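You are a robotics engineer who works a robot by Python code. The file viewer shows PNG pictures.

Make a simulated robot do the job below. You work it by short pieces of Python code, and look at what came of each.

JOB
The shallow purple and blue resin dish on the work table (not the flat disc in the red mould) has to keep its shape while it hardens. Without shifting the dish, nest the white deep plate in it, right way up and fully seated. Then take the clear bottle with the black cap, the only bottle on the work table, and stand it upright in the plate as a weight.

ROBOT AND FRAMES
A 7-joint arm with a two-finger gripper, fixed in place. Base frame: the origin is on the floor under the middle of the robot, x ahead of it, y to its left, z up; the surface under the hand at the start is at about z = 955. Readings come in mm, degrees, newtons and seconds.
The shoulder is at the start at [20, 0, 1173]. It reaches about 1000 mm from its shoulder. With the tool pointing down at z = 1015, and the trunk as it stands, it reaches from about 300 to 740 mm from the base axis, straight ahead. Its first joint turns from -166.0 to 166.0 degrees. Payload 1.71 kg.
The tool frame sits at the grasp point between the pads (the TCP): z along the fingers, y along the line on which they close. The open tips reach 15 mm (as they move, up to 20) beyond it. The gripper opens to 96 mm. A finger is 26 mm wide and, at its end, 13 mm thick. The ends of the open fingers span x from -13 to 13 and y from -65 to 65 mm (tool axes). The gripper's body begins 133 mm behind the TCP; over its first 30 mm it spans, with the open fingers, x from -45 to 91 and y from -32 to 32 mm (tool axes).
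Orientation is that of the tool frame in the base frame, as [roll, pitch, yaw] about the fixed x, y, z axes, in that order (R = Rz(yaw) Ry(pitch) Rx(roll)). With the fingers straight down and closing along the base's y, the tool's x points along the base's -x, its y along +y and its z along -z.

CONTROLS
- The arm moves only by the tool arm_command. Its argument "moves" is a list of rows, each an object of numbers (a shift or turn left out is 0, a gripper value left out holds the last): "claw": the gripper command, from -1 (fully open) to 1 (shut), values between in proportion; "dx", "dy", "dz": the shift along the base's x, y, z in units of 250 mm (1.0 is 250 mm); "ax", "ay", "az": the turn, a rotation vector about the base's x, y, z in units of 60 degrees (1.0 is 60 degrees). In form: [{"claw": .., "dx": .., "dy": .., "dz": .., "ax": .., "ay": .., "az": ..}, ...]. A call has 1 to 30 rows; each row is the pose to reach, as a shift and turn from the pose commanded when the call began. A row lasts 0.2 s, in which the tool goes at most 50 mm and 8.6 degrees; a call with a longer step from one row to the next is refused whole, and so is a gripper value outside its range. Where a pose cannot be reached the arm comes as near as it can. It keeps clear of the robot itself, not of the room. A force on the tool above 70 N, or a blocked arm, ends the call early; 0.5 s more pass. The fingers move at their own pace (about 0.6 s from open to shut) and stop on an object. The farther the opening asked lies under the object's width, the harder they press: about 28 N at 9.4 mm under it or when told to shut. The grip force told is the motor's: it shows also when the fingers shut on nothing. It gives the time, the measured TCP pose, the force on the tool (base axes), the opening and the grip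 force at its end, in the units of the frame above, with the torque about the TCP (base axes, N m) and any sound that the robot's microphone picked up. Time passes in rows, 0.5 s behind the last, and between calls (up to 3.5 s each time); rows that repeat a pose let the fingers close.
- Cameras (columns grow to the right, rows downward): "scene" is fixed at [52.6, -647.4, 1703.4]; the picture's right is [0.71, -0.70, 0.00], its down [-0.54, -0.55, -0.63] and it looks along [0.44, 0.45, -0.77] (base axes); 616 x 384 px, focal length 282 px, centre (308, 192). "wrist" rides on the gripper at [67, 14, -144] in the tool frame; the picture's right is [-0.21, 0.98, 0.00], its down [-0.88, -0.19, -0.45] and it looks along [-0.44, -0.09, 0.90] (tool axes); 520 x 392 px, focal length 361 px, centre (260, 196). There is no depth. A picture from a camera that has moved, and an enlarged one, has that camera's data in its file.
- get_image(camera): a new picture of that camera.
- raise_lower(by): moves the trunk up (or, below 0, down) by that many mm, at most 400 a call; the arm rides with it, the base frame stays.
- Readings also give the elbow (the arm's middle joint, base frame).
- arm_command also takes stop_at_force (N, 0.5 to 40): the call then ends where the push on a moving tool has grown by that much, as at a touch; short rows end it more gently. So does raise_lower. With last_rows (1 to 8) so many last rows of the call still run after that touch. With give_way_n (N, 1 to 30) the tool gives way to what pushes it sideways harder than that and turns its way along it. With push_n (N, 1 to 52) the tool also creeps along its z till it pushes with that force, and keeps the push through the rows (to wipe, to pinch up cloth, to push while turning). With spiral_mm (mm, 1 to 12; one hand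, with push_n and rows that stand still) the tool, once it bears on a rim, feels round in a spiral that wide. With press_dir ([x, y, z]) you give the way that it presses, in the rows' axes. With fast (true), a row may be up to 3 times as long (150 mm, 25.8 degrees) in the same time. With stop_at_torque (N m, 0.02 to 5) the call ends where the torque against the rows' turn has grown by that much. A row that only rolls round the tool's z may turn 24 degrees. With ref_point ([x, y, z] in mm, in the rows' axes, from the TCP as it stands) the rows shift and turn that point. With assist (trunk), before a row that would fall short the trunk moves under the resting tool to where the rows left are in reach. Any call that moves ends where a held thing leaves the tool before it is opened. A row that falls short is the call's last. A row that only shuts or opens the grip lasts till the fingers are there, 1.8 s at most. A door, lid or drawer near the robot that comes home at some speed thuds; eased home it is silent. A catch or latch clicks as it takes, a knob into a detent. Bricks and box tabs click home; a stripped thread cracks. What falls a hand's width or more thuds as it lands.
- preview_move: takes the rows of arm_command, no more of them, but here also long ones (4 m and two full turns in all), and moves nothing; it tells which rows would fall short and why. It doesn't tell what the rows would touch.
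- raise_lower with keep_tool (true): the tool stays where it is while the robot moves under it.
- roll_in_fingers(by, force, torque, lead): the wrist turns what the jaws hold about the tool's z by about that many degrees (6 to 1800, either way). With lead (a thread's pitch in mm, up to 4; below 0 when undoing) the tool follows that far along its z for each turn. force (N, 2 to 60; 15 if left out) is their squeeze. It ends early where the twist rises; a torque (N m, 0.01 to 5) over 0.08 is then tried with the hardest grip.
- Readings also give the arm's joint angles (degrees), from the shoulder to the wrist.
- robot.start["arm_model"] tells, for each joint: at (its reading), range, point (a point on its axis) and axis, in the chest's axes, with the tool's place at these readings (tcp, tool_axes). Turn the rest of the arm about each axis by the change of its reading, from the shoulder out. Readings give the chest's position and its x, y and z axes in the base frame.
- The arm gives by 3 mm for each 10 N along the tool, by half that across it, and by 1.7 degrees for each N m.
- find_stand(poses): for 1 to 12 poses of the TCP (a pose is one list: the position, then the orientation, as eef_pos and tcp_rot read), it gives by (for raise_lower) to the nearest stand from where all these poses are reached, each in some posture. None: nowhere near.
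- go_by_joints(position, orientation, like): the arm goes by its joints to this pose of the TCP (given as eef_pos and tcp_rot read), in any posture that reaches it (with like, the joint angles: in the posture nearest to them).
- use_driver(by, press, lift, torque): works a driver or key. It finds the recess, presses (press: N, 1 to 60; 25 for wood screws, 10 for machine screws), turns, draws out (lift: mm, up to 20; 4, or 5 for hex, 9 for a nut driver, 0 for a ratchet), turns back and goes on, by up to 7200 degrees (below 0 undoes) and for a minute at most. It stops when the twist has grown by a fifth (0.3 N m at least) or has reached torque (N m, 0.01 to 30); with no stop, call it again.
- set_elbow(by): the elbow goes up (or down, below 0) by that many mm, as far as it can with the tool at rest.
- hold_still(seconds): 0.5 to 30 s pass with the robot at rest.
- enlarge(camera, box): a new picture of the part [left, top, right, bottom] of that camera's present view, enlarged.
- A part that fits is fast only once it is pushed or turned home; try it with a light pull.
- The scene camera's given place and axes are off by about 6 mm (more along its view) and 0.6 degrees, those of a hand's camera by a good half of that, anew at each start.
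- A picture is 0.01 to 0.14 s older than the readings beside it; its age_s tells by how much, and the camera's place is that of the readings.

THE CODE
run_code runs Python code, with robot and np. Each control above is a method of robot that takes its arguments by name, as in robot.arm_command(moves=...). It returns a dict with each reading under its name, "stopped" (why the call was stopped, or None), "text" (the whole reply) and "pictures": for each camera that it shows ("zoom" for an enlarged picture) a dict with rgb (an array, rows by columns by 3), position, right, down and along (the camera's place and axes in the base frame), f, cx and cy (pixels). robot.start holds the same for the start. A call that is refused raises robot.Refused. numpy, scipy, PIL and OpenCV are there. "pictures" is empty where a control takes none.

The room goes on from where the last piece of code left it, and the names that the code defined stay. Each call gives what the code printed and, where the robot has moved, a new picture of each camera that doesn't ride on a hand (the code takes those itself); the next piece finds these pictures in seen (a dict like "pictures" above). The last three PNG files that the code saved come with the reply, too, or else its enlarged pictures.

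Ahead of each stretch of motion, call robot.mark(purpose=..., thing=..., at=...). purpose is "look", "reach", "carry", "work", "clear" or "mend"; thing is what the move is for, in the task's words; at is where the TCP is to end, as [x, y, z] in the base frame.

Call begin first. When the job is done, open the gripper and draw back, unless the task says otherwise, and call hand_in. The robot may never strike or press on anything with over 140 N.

Request:
begin()

```text
The code runs in /workdir/runs/start0.
time: 0.0
eef_pos: [400.4, -27.9, 1290.0]
tcp_rot: [-180.0, -0.2, -179.9]
contact_force: [-0.1, 0.6, -0.2]
moment: [0.01, 0.01, 0.0]
gripper_width: 95.8
grip_force: 0.1
joint angles: [3.6, -2.9, -0.7, 103.3, 0.0, 78.7, -4.4]
elbow: [36.3, -2.7, 1575.0]
trunk travel left (down, up): [-253.0, 133.0]
chest position: [20.6, -0.6, 1172.6]
chest axes: [[0.9999, 0.0004, -0.0165], [-0.0004, 1.0, 0.0], [0.0165, 0.0, 0.9999]]
at 0 s; pictures: scene
```

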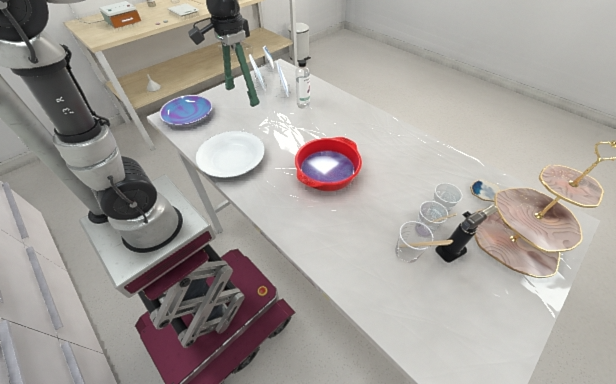

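```python
from PIL import Image
print(robot.start.keys())
print(robot.start['text'] if 'text' in robot.start else '')
for k,v in robot.start['pictures'].items():
    print(k,{a:b for a,b in v.items() if a!='rgb'})
print(robot.start['arm_model'])
def save(p,name,scale=1):
    im=Image.fromarray(p['rgb'])
    if scale!=1: im=im.resize((int(im.width*scale),int(im.height*scale)),Image.LANCZOS)
    im.save(name)
def info(p): print({a:b for a,b in p.items() if a!='rgb'}, p['rgb'].shape)
z1=robot.enlarge(camera='scene',box=[140,40,340,190])['pictures']['zoom']; info(z1); save(z1,'z1.png')
w0=robot.get_image(camera='wrist')['pictures']['wrist']; info(w0); save(w0,'w0.png',2)
s0=robot.start['pictures']['scene']; save(s0,'s0.png',2)
```

```text
dict_keys(['stopped', 'text', 'time', 'eef_pos', 'tcp_rot', 'contact_force', 'moment', 'gripper_width', 'grip_force', 'joint angles', 'elbow', 'trunk travel left (down, up)', 'chest position', 'chest axes', 'pictures', 'arm_model'])
time: 0.0
eef_pos: [400.4, -27.9, 1290.0]
tcp_rot: [-180.0, -0.2, -179.9]
contact_force: [-0.1, 0.6, -0.2]
moment: [0.01, 0.01, 0.0]
gripper_width: 95.8
grip_force: 0.1
joint angles: [3.6, -2.9, -0.7, 103.3, 0.0, 78.7, -4.4]
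elbow: [36.3, -2.7, 1575.0]
trunk travel left (down, up): [-253.0, 133.0]
chest position: [20.6, -0.6, 1172.6]
chest axes: [[0.9999, 0.0004, -0.0165], [-0.0004, 1.0, 0.0], [0.0165, 0.0, 0.9999]]
scene {'position': array([  52.6, -647.4, 1703.4]), 'right': array([ 0.7126, -0.7016,  0.    ]), 'down': array([-0.543 , -0.5515, -0.6333]), 'along': array([ 0.4443,  0.4513, -0.7739]), 'f': 282.2, 'cx': 308.0, 'cy': 192.0, 'age_s': 0.1}
wrist {'position': array([ 333. ,  -13.1, 1435.4]), 'right': array([0.2046, 0.9788, 0.    ]), 'down': array([ 0.877 , -0.1833,  0.4442]), 'along': array([ 0.4348, -0.0908, -0.896 ]), 'f': 361.4, 'cx': 260.0, 'cy': 196.0, 'age_s': 0.122}
{'at': [3.64, -2.94, -0.73, 103.33, 0.04, 78.73, -4.4], 'range': [[-164.0, 164.0], [-84.0, 118.0], [-147.0, 147.0], [2.0, 147.0], [-164.0, 164.0], [-115.0, 115.0], [-172.0, 172.0]], 'point': [[3.4, 0.0, -168.9], [0.6, 0.0, 0.5], [-7.6, 0.4, 121.0], [11.7, -1.7, 404.7], [124.2, -10.3, 425.0], [349.9, -27.4, 387.4], [352.1, -27.4, 317.4]], 'axis': [[0.0165, 0.0, -0.9999], [0.0635, 0.998, 0.0011], [-0.0677, 0.0032, 0.9977], [0.0761, 0.9971, 0.0019], [0.9836, -0.0748, -0.1641], [0.0762, 0.9971, 0.0026], [0.032, 0.0002, -0.9995]], 'slides': [False, False, False, False, False, False, False], 'tcp': [358.1, -27.4, 130.5], 'tool_axes': [[-0.9995, -0.0005, -0.032], [-0.0005, 1.0, 0.0002], [0.032, 0.0002, -0.9995]]}
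{'position': array([  52.6, -647.4, 1703.4]), 'right': array([ 0.7126, -0.7016,  0.    ]), 'down': array([-0.543 , -0.5515, -0.6333]), 'along': array([ 0.4443,  0.4513, -0.7739]), 'f': 722.5, 'cx': 482.1, 'cy': 389.1, 'age_s': 0.1} (384, 616, 3)
{'position': array([ 333. ,  -13.1, 1435.4]), 'right': array([0.2046, 0.9788, 0.    ]), 'down': array([ 0.877 , -0.1833,  0.4442]), 'along': array([ 0.4348, -0.0908, -0.896 ]), 'f': 361.4, 'cx': 260.0, 'cy': 196.0, 'age_s': 0.122} (392, 520, 3)
at 0 s; pictures: z1.png, w0.png, s0.png
```

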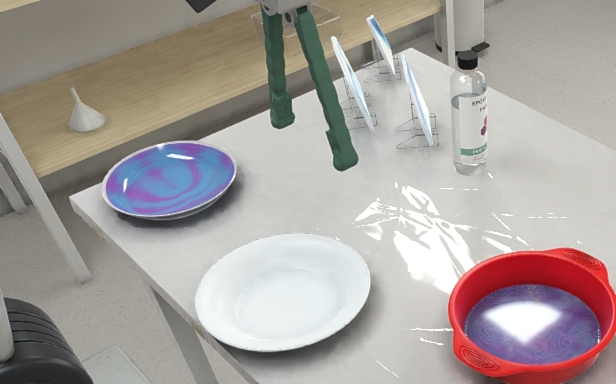

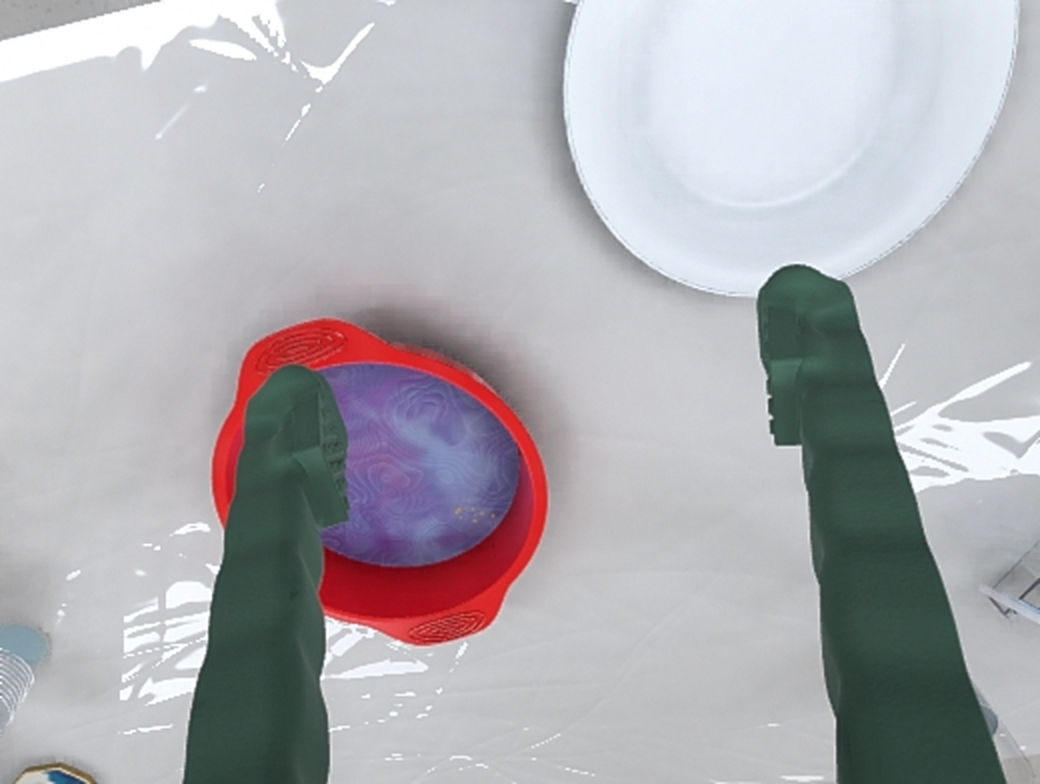

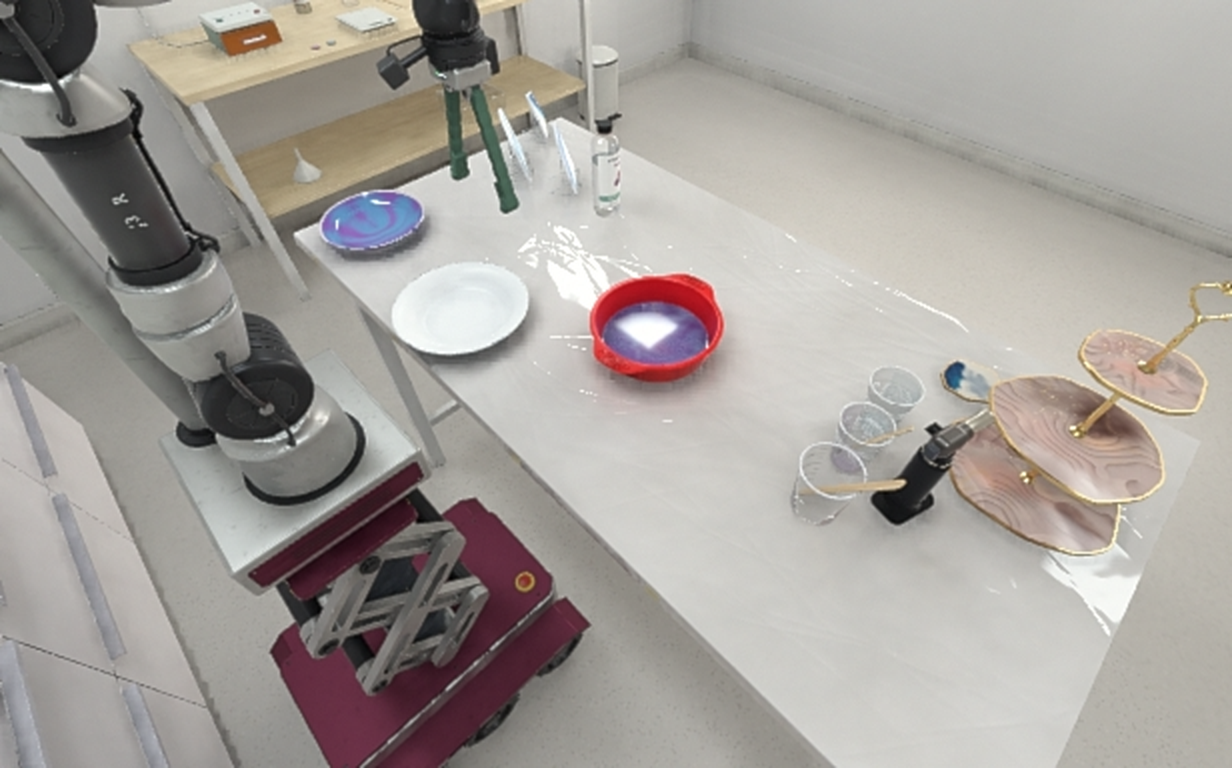

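```python
def ray(p,u,v):
    d=p['along']+p['right']*(u-p['cx'])/p['f']+p['down']*(v-p['cy'])/p['f']
    return d/np.linalg.norm(d)
def onz(p,u,v,z):
    d=ray(p,u,v); t=(z-p['position'][2])/d[2]; return p['position']+t*d
def proj(p,X):
    X=np.asarray(X,float)-p['position']
    zc=X@p['along']
    return np.stack([p['cx']+p['f']*(X@p['right'])/zc,p['cy']+p['f']*(X@p['down'])/zc],-1)
zp=robot.enlarge(camera='scene',box=[180,122,283,186])['pictures']['zoom']; info(zp); save(zp,'zp.png',2)
zd=robot.enlarge(camera='scene',box=[138,80,241,144])['pictures']['zoom']; info(zd); save(zd,'zd.png',2)
zb=robot.enlarge(camera='scene',box=[240,50,343,114])['pictures']['zoom']; info(zb); save(zb,'zb.png',2)
```

```text
{'position': array([  52.6, -647.4, 1703.4]), 'right': array([ 0.7126, -0.7016,  0.    ]), 'down': array([-0.543 , -0.5515, -0.6333]), 'along': array([ 0.4443,  0.4513, -0.7739]), 'f': 1687.8, 'cx': 765.5, 'cy': 419.3, 'age_s': 0.1} (384, 616, 3)
{'position': array([  52.6, -647.4, 1703.4]), 'right': array([ 0.7126, -0.7016,  0.    ]), 'down': array([-0.543 , -0.5515, -0.6333]), 'along': array([ 0.4443,  0.4513, -0.7739]), 'f': 1687.8, 'cx': 1016.7, 'cy': 670.4, 'age_s': 0.1} (384, 616, 3)
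{'position': array([  52.6, -647.4, 1703.4]), 'right': array([ 0.7126, -0.7016,  0.    ]), 'down': array([-0.543 , -0.5515, -0.6333]), 'along': array([ 0.4443,  0.4513, -0.7739]), 'f': 1687.8, 'cx': 406.7, 'cy': 849.9, 'age_s': 0.1} (384, 616, 3)
at 0 s; pictures: zp.png, zd.png, zb.png
```

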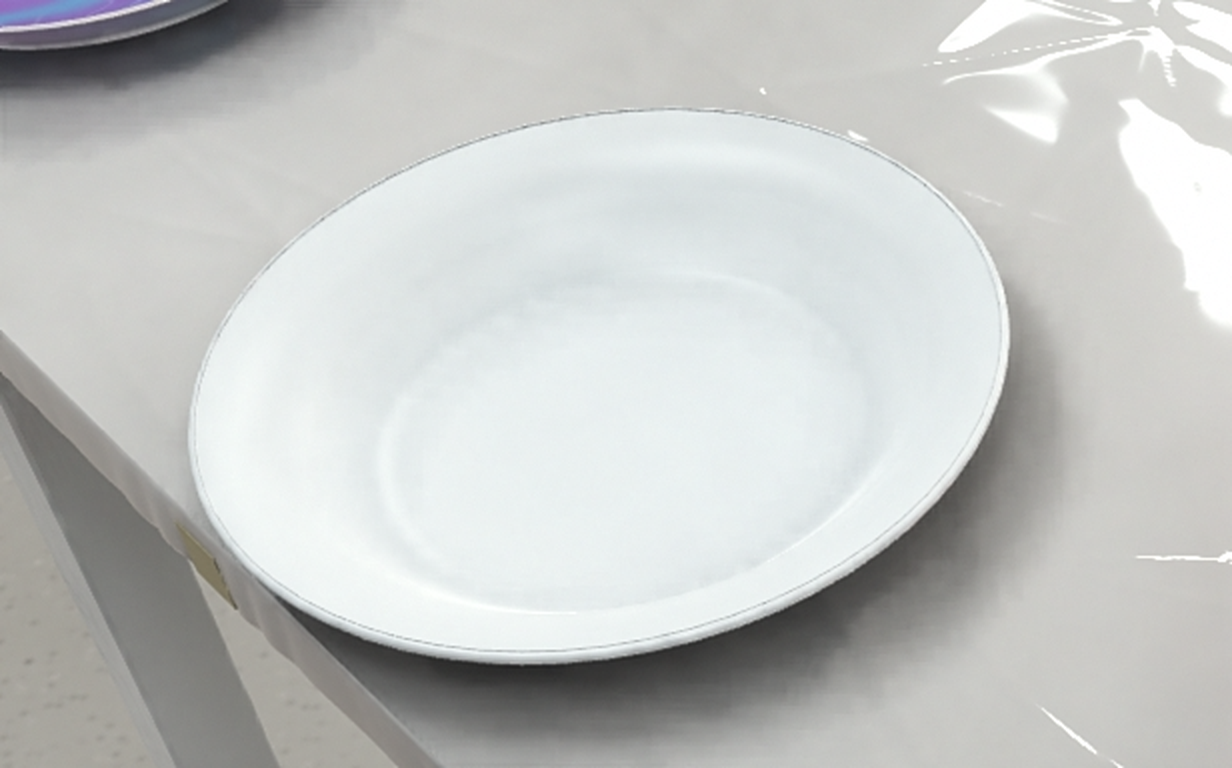

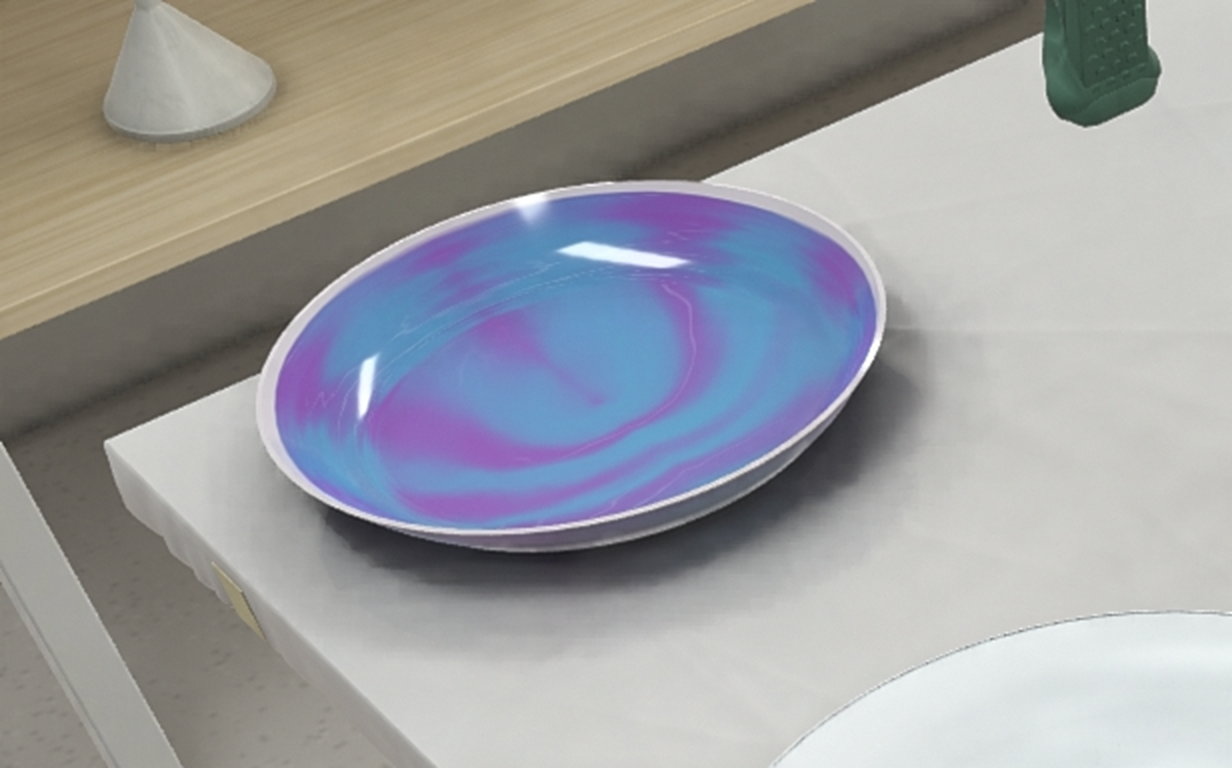

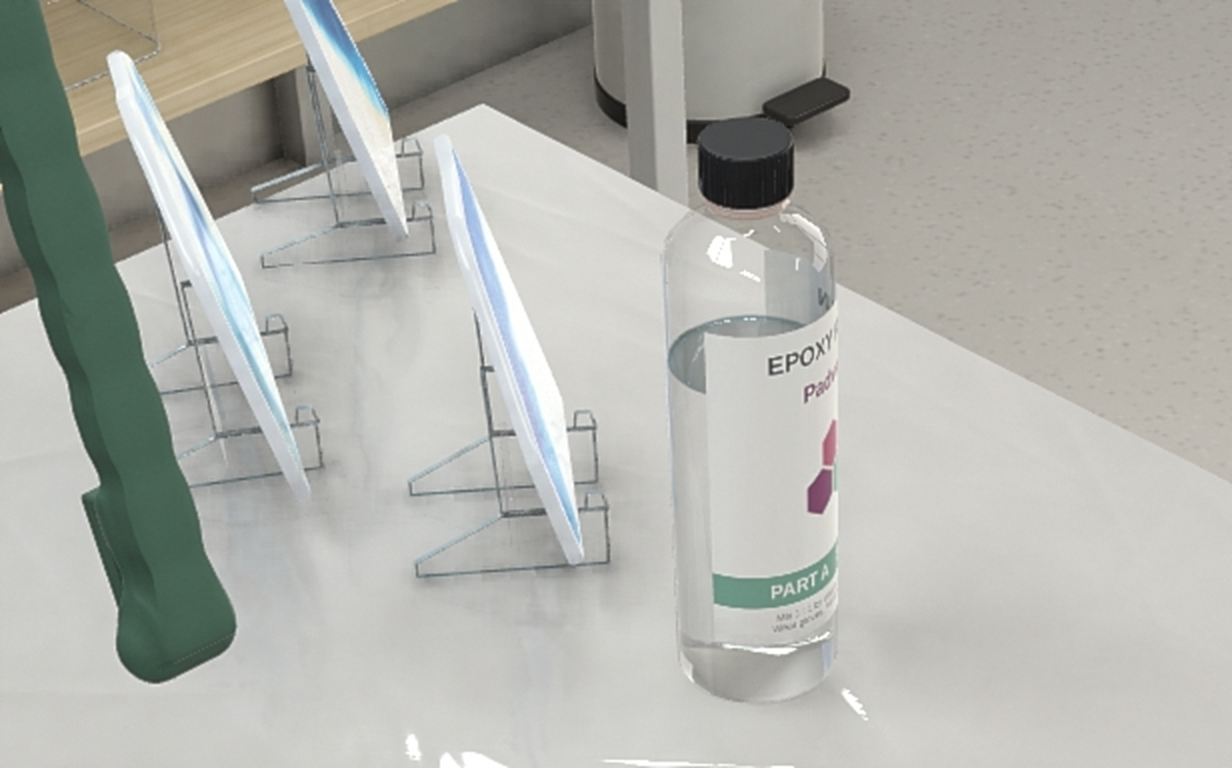

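```python
import cv2
from scipy.optimize import least_squares
from scipy.ndimage import map_coordinates, gaussian_filter
def fitc(P):
    A=np.c_[2*P[:,0],2*P[:,1],np.ones(len(P))]; b=(P[:,:2]**2).sum(1)
    s=np.linalg.lstsq(A,b,rcond=None)[0]; r=np.sqrt(s[2]+s[0]**2+s[1]**2)
    return s[0],s[1],r,np.std(np.hypot(P[:,0]-s[0],P[:,1]-s[1])-r)
pp=np.array([(189,440),(205,355),(260,272),(340,207),(440,153),(550,120),(670,107),(790,120),(880,152),(960,212),(1000,280),(1009,340),(995,415),(940,500),(860,567),(760,619),(640,654),(530,664),(420,655),(320,620),(240,562),(200,495)])/2
pw=np.array([(579,0),(566,50),(564,100),(575,160),(605,218),(650,265),(700,290),(745,297),(850,277),(900,246),(950,198),(990,130),(1012,65),(1019,10)])/2
pd=np.array([(256,405),(275,345),(330,287),(410,237),(520,197),(640,180),(740,187),(820,217),(870,262),(886,310),(872,365),(820,425),(740,474),(640,512),(540,532),(460,536),(380,524),(310,492),(268,447)])/2
for z in [975,985,990,995,1000,1005,1010]:
    print(z,'plate scene',np.round(fitc(np.array([onz(zp,u,v,z) for u,v in pp])),1),'wrist',np.round(fitc(np.array([onz(w0,u,v,z) for u,v in pw])),1),'dish',np.round(fitc(np.array([onz(zd,u,v,z) for u,v in pd])),1))
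print('bottle base',[np.round(onz(zb,u/2,v/2,955),1) for u,v in [(758,702),(680,655),(838,650)]])
print('table corner',onz(zd,105/2,441/2,955),onz(zb,484/2,103/2,955))
```

```text
975 plate scene [398.2 119.3 127.1   0.4] wrist [391.5 134.5 130.4   0.8] dish [420.  488.7 110.7   0.8]
985 plate scene [393.4 108.8 125.4   0.4] wrist [390.3 131.3 127.5   0.8] dish [414.9 473.1 109.2   0.7]
990 plate scene [391.1 103.5 124.5   0.4] wrist [389.6 129.7 126.1   0.8] dish [412.4 465.3 108.4   0.7]
995 plate scene [388.7  98.3 123.6   0.4] wrist [389.  128.1 124.7   0.8] dish [409.9 457.5 107.6   0.7]
1000 plate scene [386.3  93.  122.8   0.4] wrist [388.4 126.5 123.3   0.8] dish [407.4 449.7 106.9   0.7]
1005 plate scene [383.9  87.7 121.9   0.4] wrist [387.7 124.9 121.9   0.7] dish [404.9 441.9 106.1   0.7]
1010 plate scene [381.6  82.5 121.    0.4] wrist [387.1 123.3 120.5   0.7] dish [402.3 434.1 105.4   0.7]
bottle base [array([809.2, 150.9, 955. ]), array([809.2, 194. , 955. ]), array([854.7, 153.9, 955. ])]
table corner [277.64491201 588.35152306 955.        ] [1049.19520455  584.32682953  955.        ]
at 0 s; pictures: none, as the robot has not moved
```

```python
zf=robot.enlarge(camera='scene',box=[180,35,300,110])['pictures']['zoom']; info(zf); save(zf,'zf.png',2)
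wf=robot.enlarge(camera='wrist',box=[330,120,490,240])['pictures']['zoom']; info(wf); save(wf,'wf.png',2)
wp=robot.enlarge(camera='wrist',box=[270,0,520,188])['pictures']['zoom']; info(wp)
g=wp['rgb'].astype(float); g=np.clip((g-190)*4,0,255).astype(np.uint8); Image.fromarray(g).resize((1040,784),Image.LANCZOS).save('wp.png')
from scipy.spatial.transform import Rotation as Rot
def RT(r): return Rot.from_euler('xyz',r['tcp_rot'],degrees=True).as_matrix(), np.array(r['eef_pos'],float)
R0,p0=RT(robot.start)
for t in [(0,48,0),(0,-48,0),(0,58,15),(0,-58,15),(0,0,-133)]:
    print(t,proj(zf,p0+R0@np.array(t))*2,proj(w0,p0+R0@np.array(t))*2)
```

```text
{'position': array([  52.6, -647.4, 1703.4]), 'right': array([ 0.7126, -0.7016,  0.    ]), 'down': array([-0.543 , -0.5515, -0.6333]), 'along': array([ 0.4443,  0.4513, -0.7739]), 'f': 1444.9, 'cx': 656.2, 'cy': 803.8, 'age_s': 0.1} (384, 616, 3)
{'position': array([ 333. ,  -13.1, 1435.4]), 'right': array([0.2046, 0.9788, 0.    ]), 'down': array([ 0.877 , -0.1833,  0.4442]), 'along': array([ 0.4348, -0.0908, -0.896 ]), 'f': 1174.5, 'cx': -227.5, 'cy': 248.0, 'age_s': 0.122} (392, 520, 3)
{'position': array([ 333. ,  -13.1, 1435.4]), 'right': array([0.2046, 0.9788, 0.    ]), 'down': array([ 0.877 , -0.1833,  0.4442]), 'along': array([ 0.4348, -0.0908, -0.896 ]), 'f': 751.7, 'cx': -20.8, 'cy': 407.7, 'age_s': 0.122} (392, 520, 3)
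(0, 48, 0) [490.77661236 508.068298  ] [733.64975493 338.27056144]
(0, -48, 0) [708.47853655 651.67491913] [311.62162008 418.70373783]
(0, 58, 15) [481.68519148 545.09474274] [759.64094779 305.65345364]
(0, -58, 15) [741.58068649 719.57478841] [288.83717094 397.01804893]
(0, 0, -133) [485.06496745  40.57104174] [ 509.65776486 1369.02258135]
at 0 s; pictures: zf.png, wf.png, wp.png
```

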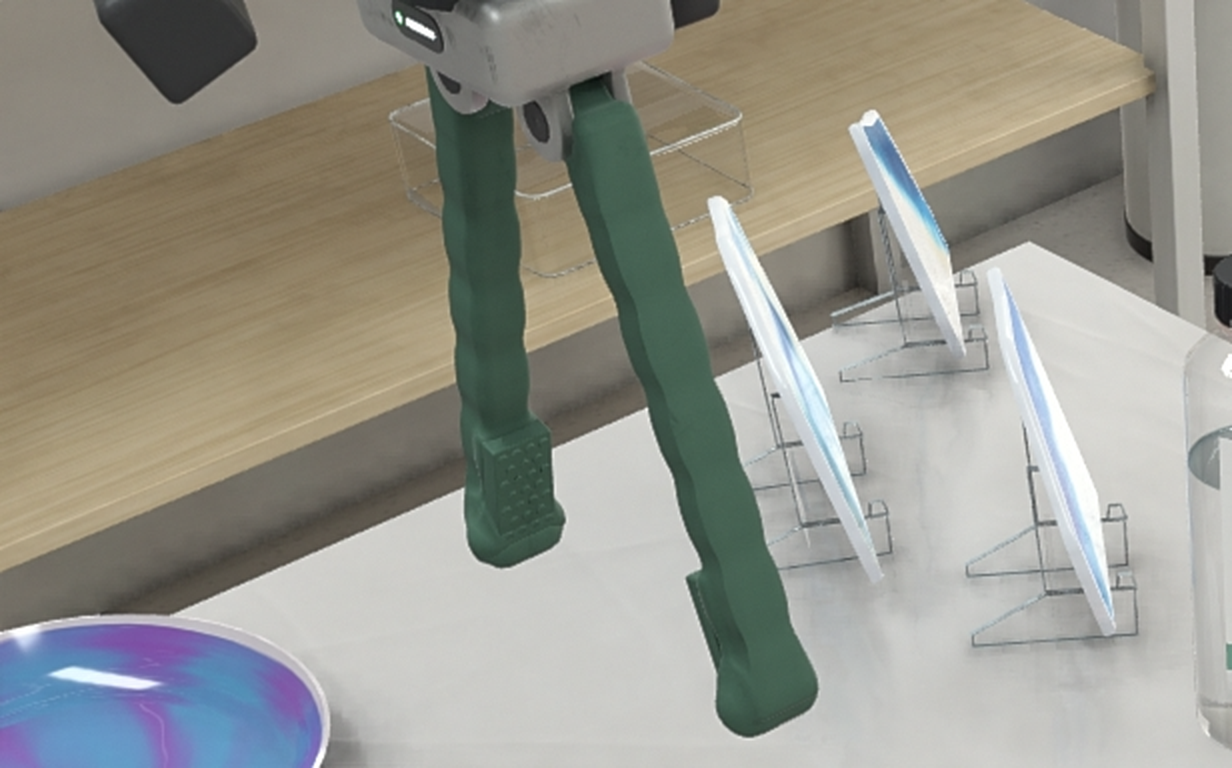

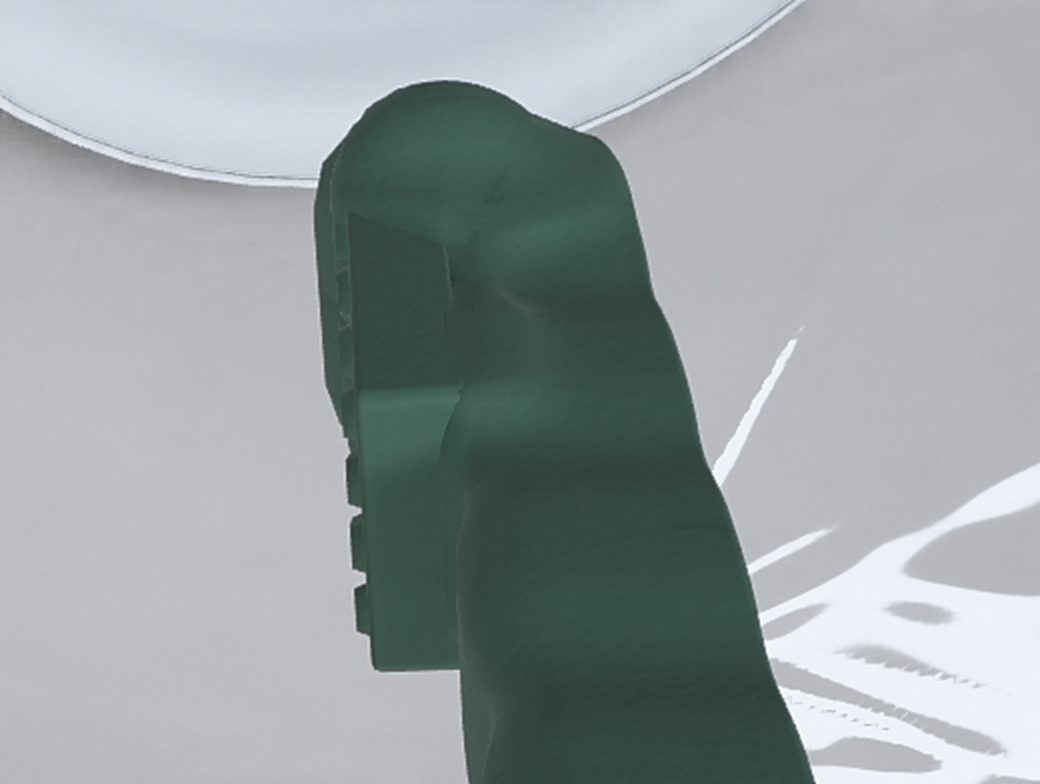

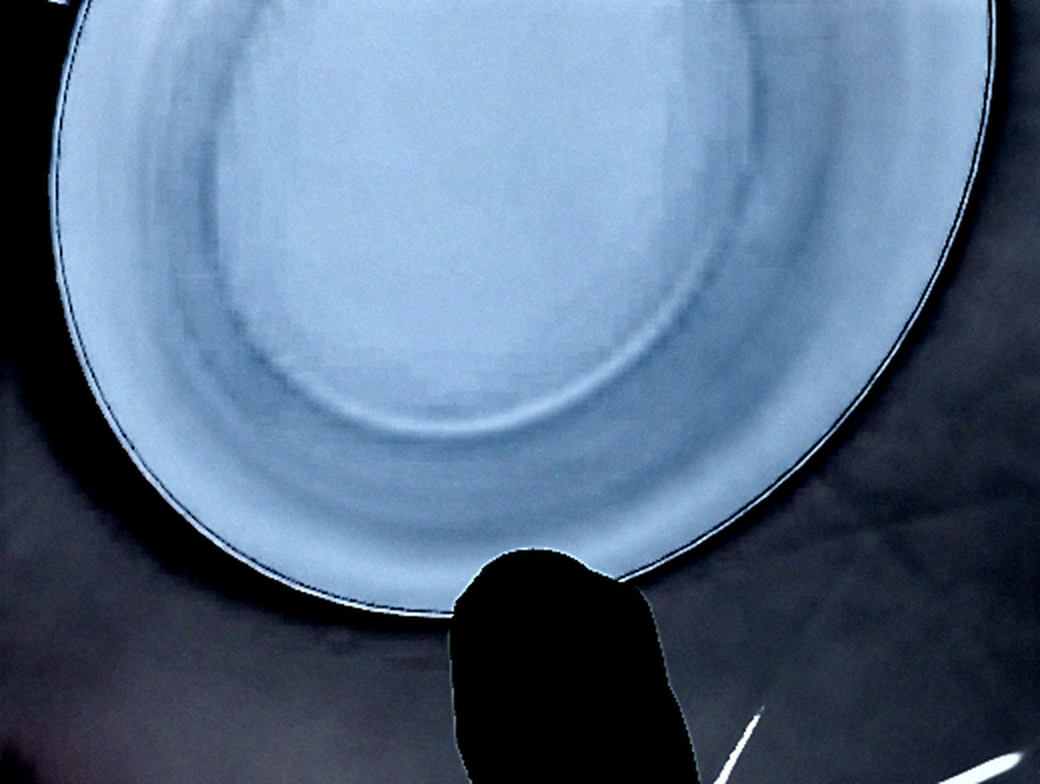

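```python
from scipy.spatial.transform import Slerp
Rdown=np.diag([-1.,1,-1])
cmd={'p':p0.copy(),'R':R0.copy(),'c':-1.0}
def Rx(a): return Rot.from_euler('x',a,degrees=True).as_matrix()
def Ry(a): return Rot.from_euler('y',a,degrees=True).as_matrix()
def Rz(a): return Rot.from_euler('z',a,degrees=True).as_matrix()
def row(p,R,c):
    d=(np.asarray(p)-cmd['p'])/250; a=Rot.from_matrix(R@cmd['R'].T).as_rotvec(degrees=True)/60
    return dict(claw=float(c),dx=float(d[0]),dy=float(d[1]),dz=float(d[2]),ax=float(a[0]),ay=float(a[1]),az=float(a[2]))
def seg(pa,Ra,ca,pb,Rb,cb,step=35,astep=6.5,n=None):
    pa=np.asarray(pa,float);pb=np.asarray(pb,float)
    rv=Rot.from_matrix(Rb@Ra.T).as_rotvec()
    if n is None: n=int(max(1,np.ceil(np.linalg.norm(pb-pa)/step),np.ceil(np.degrees(np.linalg.norm(rv))/astep)))
    return [(pa+(pb-pa)*t,Rot.from_rotvec(rv*t).as_matrix()@Ra,ca+(cb-ca)*t) for t in np.arange(1,n+1)/n]
def path(*wps):
    out=[];p,R,c=cmd['p'],cmd['R'],cmd['c']
    for w in wps:
        pb=np.asarray(w.get('p',p),float);Rb=w.get('R',R);cb=w.get('c',c)
        out+=seg(p,R,c,pb,Rb,cb,w.get('step',35),w.get('astep',6.5),w.get('n'))
        p,R,c=pb,Rb,cb
    return out
def show(r):
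    print({k:r[k] for k in r if k not in('text','pictures','chest axes')})
def run(P,**kw):
    r=robot.arm_command(moves=[row(*x) for x in P],**kw)
    if r['stopped'] is None:
        cmd['p'],cmd['R'],cmd['c']=P[-1][0].copy(),P[-1][1].copy(),P[-1][2]
    else: print('STOPPED',r['text'])
    show(r); return r
def claw(w): return 1-2*w/96
pi_=np.array([(380,465),(395,405),(450,335),(540,290),(640,274),(740,280),(820,320),(868,390),(865,470),(780,550),(680,598),(550,612),(450,585),(400,530)])/2
for z in [975,970,965,960,955]: print(z,np.round(fitc(np.array([onz(zp,u,v,z) for u,v in pi_])),1))
print('mould',onz(s0,328,162,1000),onz(w0,190,240,1000))
print(robot.preview_move(moves=[row([390,-50,1130],Rx(45)@Rdown,0),row([390,-30,1010],Rx(60)@Rdown,0),row([390,10,985],Rx(60)@Rdown,0),row([390,10,1060],Rx(60)@Rdown,0),row([410,370,1060],Rx(60)@Rdown,0),row([410,370,990],Rx(60)@Rdown,0)])['text'])
```

```text
975 [384.8  89.1  75.4   1.2]
970 [387.1  94.2  75.9   1.3]
965 [389.4  99.3  76.5   1.3]
960 [391.7 104.3  77.    1.3]
955 [394.  109.4  77.5   1.3]
mould [ 602.64510012 -189.26316706 1000.        ] [ 592.58145108 -169.64261132 1000.        ]
every row is in reach
at 0 s; pictures: scene
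```

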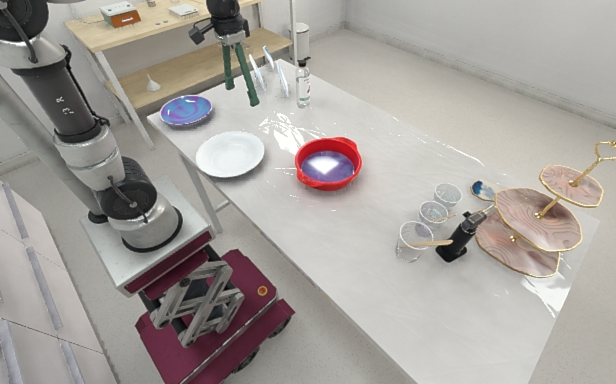

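```python
robot.mark(purpose='reach',thing='white deep plate',at=[390,12,985])
r=run(path(dict(p=[392,-45,1140],R=Rx(38)@Rdown,c=claw(60))))
w1=robot.get_image(camera='wrist')['pictures']['wrist']; info(w1); save(w1,'w1.png',2); r1=r
```

```text
{'stopped': None, 'time': 1.9, 'eef_pos': [391.0, -43.5, 1138.5], 'tcp_rot': [142.1, 0.1, 179.9], 'contact_force': [-0.6, 0.3, -0.2], 'moment': [-0.05, -0.02, -0.04], 'gripper_width': 59.5, 'grip_force': 0.1, 'joint angles': [21.9, 14.0, -9.4, 120.4, 36.6, 71.4, -51.7], 'elbow': [140.9, -55.7, 1554.8], "joints allow a turn about the tool's z of": [230.0, -130.0], 'trunk travel left (down, up)': [-253.0, 133.0], 'chest position': [20.3, -0.5, 1172.6]}
{'position': array([ 323.5, -120.9, 1260.9]), 'right': array([0.2058, 0.7719, 0.6016]), 'down': array([ 0.8754, -0.42  ,  0.2393]), 'along': array([ 0.4373,  0.4773, -0.7621]), 'f': 361.4, 'cx': 260.0, 'cy': 196.0, 'age_s': 0.106} (392, 520, 3)
at 2 s; pictures: scene, w1.png
```

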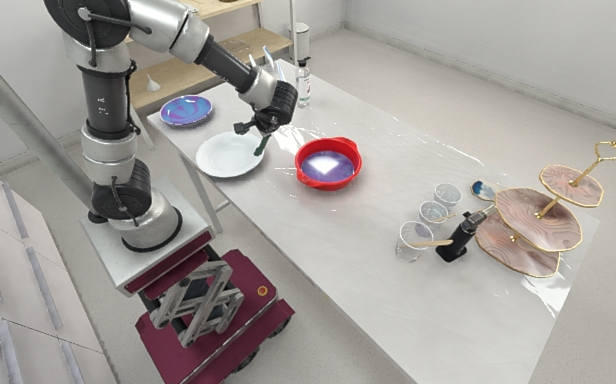

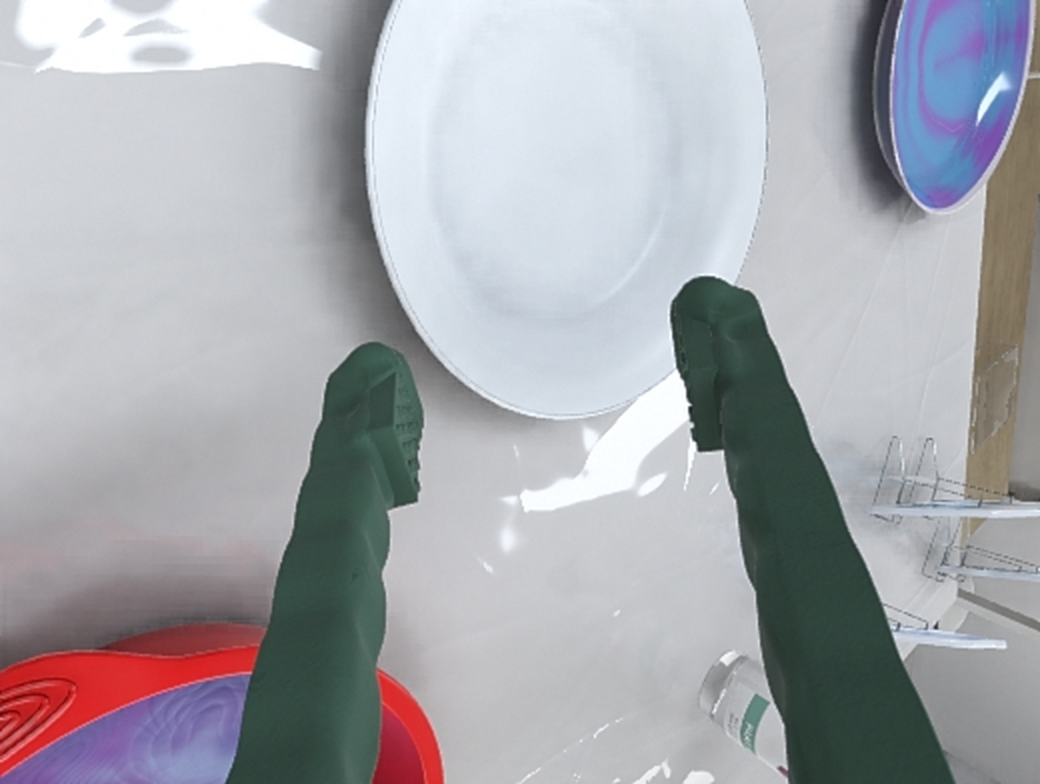

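```python
w1=robot.get_image(camera='wrist'); show(w1); r1=w1; w1=w1['pictures']['wrist']; info(w1)
def circ(c,n=180,a0=0,a1=360):
    a=np.radians(np.linspace(a0,a1,n,endpoint=False)); return np.c_[c[0]+c[3]*np.cos(a),c[1]+c[3]*np.sin(a),np.full(n,c[2])]
pw1=np.array([(393,0),(375,60),(366,130),(370,200),(386,275),(420,342),(470,391),(520,413),(565,419),(610,411),(738,283),(758,220),(768,150),(765,80),(748,10)])/2
for z in [965,970,975,980,985,990,995,1000]:
    print(z,'w0',np.round(fitc(np.array([onz(w0,u,v,z) for u,v in pw])),1),'w1',np.round(fitc(np.array([onz(w1,u,v,z) for u,v in pw1])),1))
wd1=robot.enlarge(camera='wrist',box=[370,0,520,113])['pictures']['zoom']; info(wd1); save(wd1,'wd1.png',2)
wb1=robot.enlarge(camera='wrist',box=[320,302,440,392])['pictures']['zoom']; info(wb1); save(wb1,'wb1.png',2)
save(w1,'w1.png',2)
```

```text
{'stopped': None, 'taken': ''}
{'position': array([ 323.5, -120.9, 1260.9]), 'right': array([0.2058, 0.7719, 0.6016]), 'down': array([ 0.8754, -0.42  ,  0.2393]), 'along': array([ 0.4373,  0.4773, -0.7621]), 'f': 361.4, 'cx': 260.0, 'cy': 196.0, 'age_s': 0.106} (392, 520, 3)
965 w0 [392.8 137.7 133.2   0.8] w1 [397.7 151.  140.8   0.9]
970 w0 [392.2 136.1 131.8   0.8] w1 [396.4 146.4 138.4   0.9]
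975 w0 [391.5 134.5 130.4   0.8] w1 [395.2 141.8 136.1   0.8]
980 w0 [390.9 132.9 129.    0.8] w1 [393.9 137.2 133.7   0.8]
985 w0 [390.3 131.3 127.5   0.8] w1 [392.6 132.7 131.3   0.8]
990 w0 [389.6 129.7 126.1   0.8] w1 [391.4 128.1 128.9   0.8]
995 w0 [389.  128.1 124.7   0.8] w1 [390.1 123.5 126.5   0.8]
1000 w0 [388.4 126.5 123.3   0.8] w1 [388.9 118.9 124.2   0.8]
{'position': array([ 323.5, -120.9, 1260.9]), 'right': array([0.2058, 0.7719, 0.6016]), 'down': array([ 0.8754, -0.42  ,  0.2393]), 'along': array([ 0.4373,  0.4773, -0.7621]), 'f': 1252.8, 'cx': -381.3, 'cy': 679.5, 'age_s': 0.106} (392, 520, 3)
{'position': array([ 323.5, -120.9, 1260.9]), 'right': array([0.2058, 0.7719, 0.6016]), 'down': array([ 0.8754, -0.42  ,  0.2393]), 'along': array([ 0.4373,  0.4773, -0.7621]), 'f': 1566.0, 'cx': -260.0, 'cy': -457.3, 'age_s': 0.106} (392, 520, 3)
at 2 s; pictures: wd1.png, wb1.png, w1.png
```

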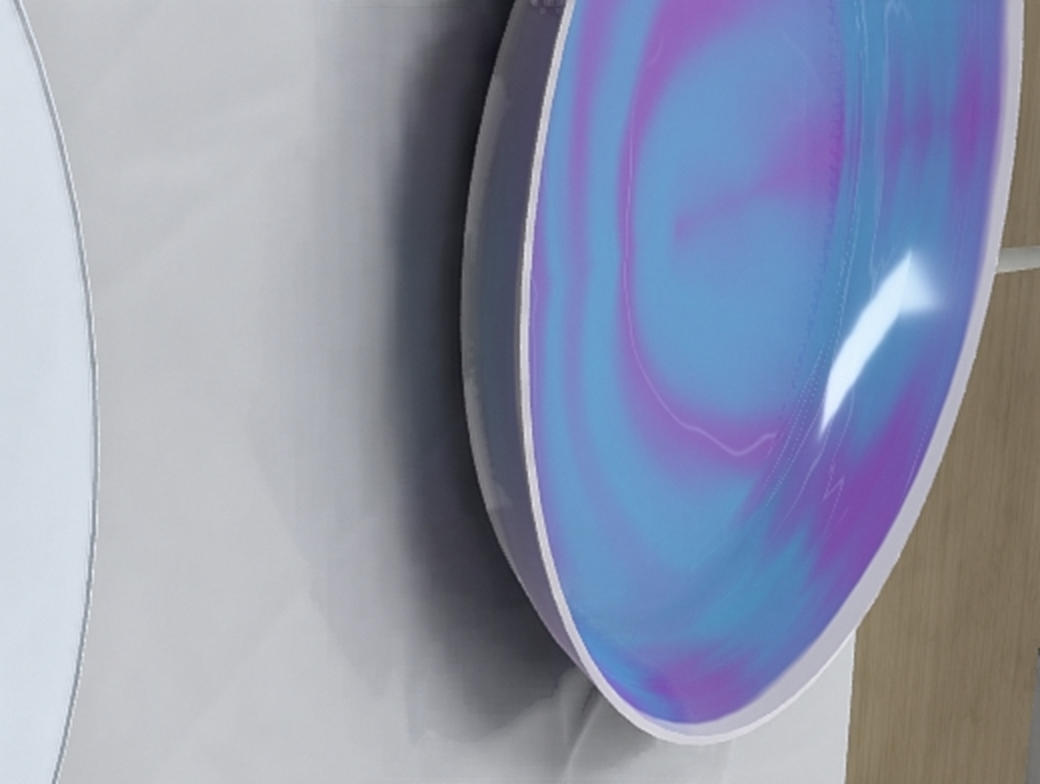

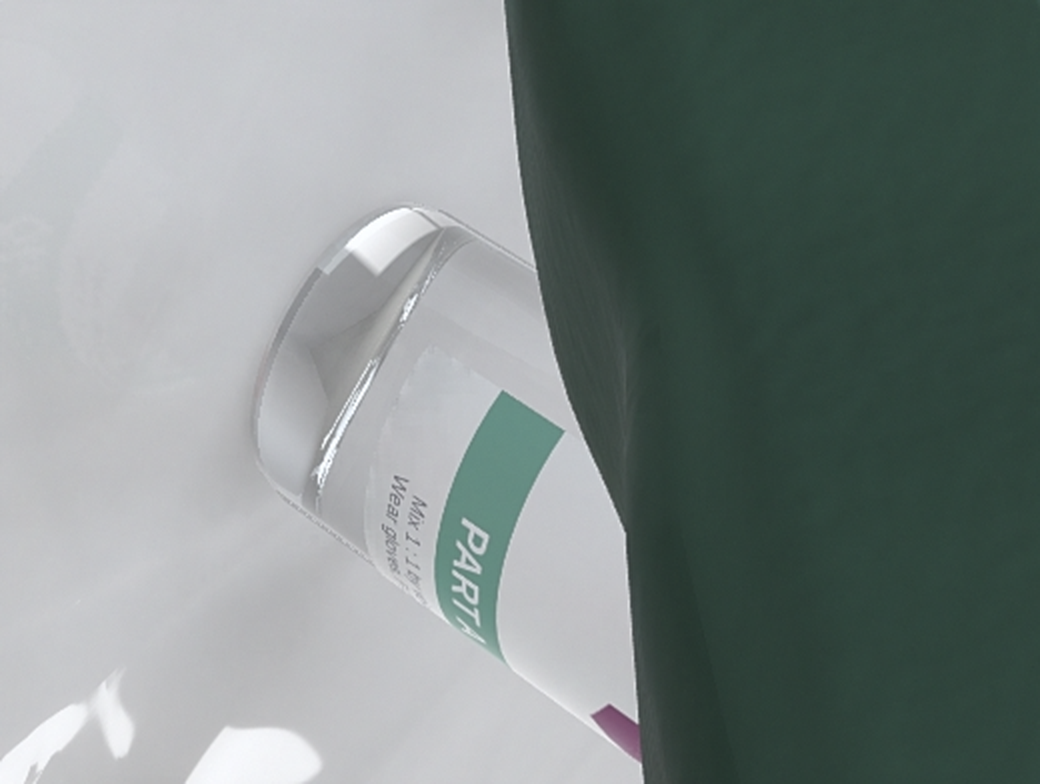

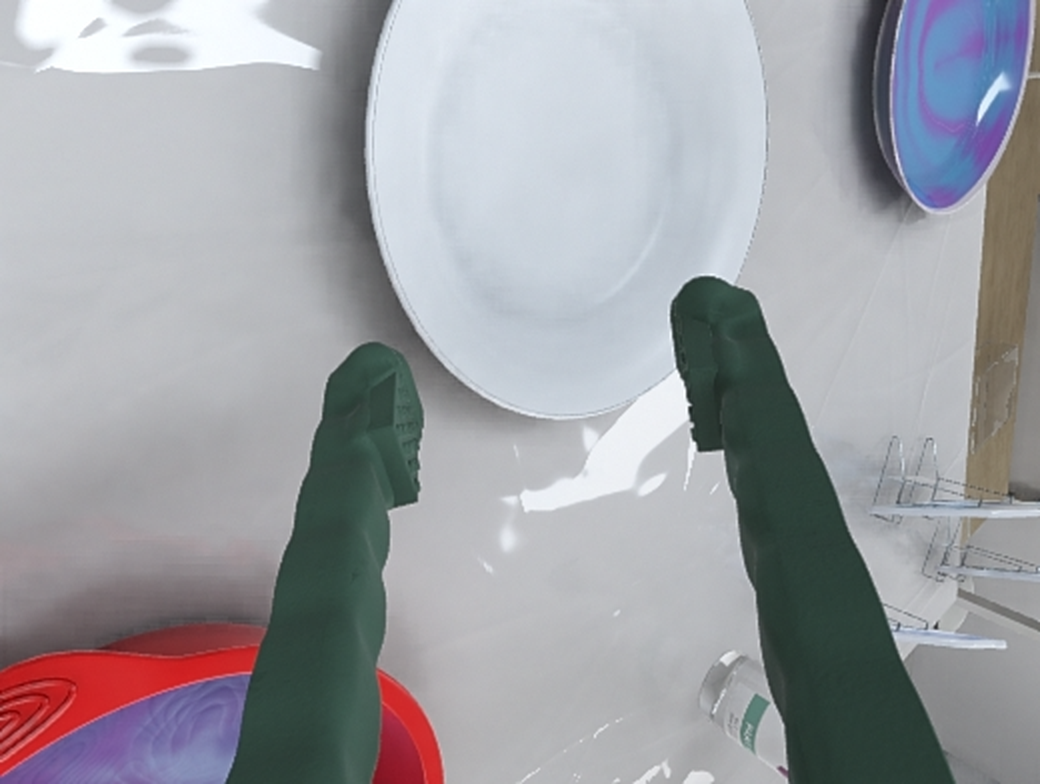

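```python
zm=robot.enlarge(camera='scene',box=[276,132,379,196])['pictures']['zoom']; save(zm,'zm.png',2)
zg1=robot.enlarge(camera='scene',box=[205,105,308,169])['pictures']['zoom']; save(zg1,'zg1.png',2)
we1=robot.enlarge(camera='wrist',box=[380,205,520,310])['pictures']['zoom']; save(we1,'we1.png',2)
r1=r
```

```text
at 2 s; pictures: zm.png, zg1.png, we1.png
```

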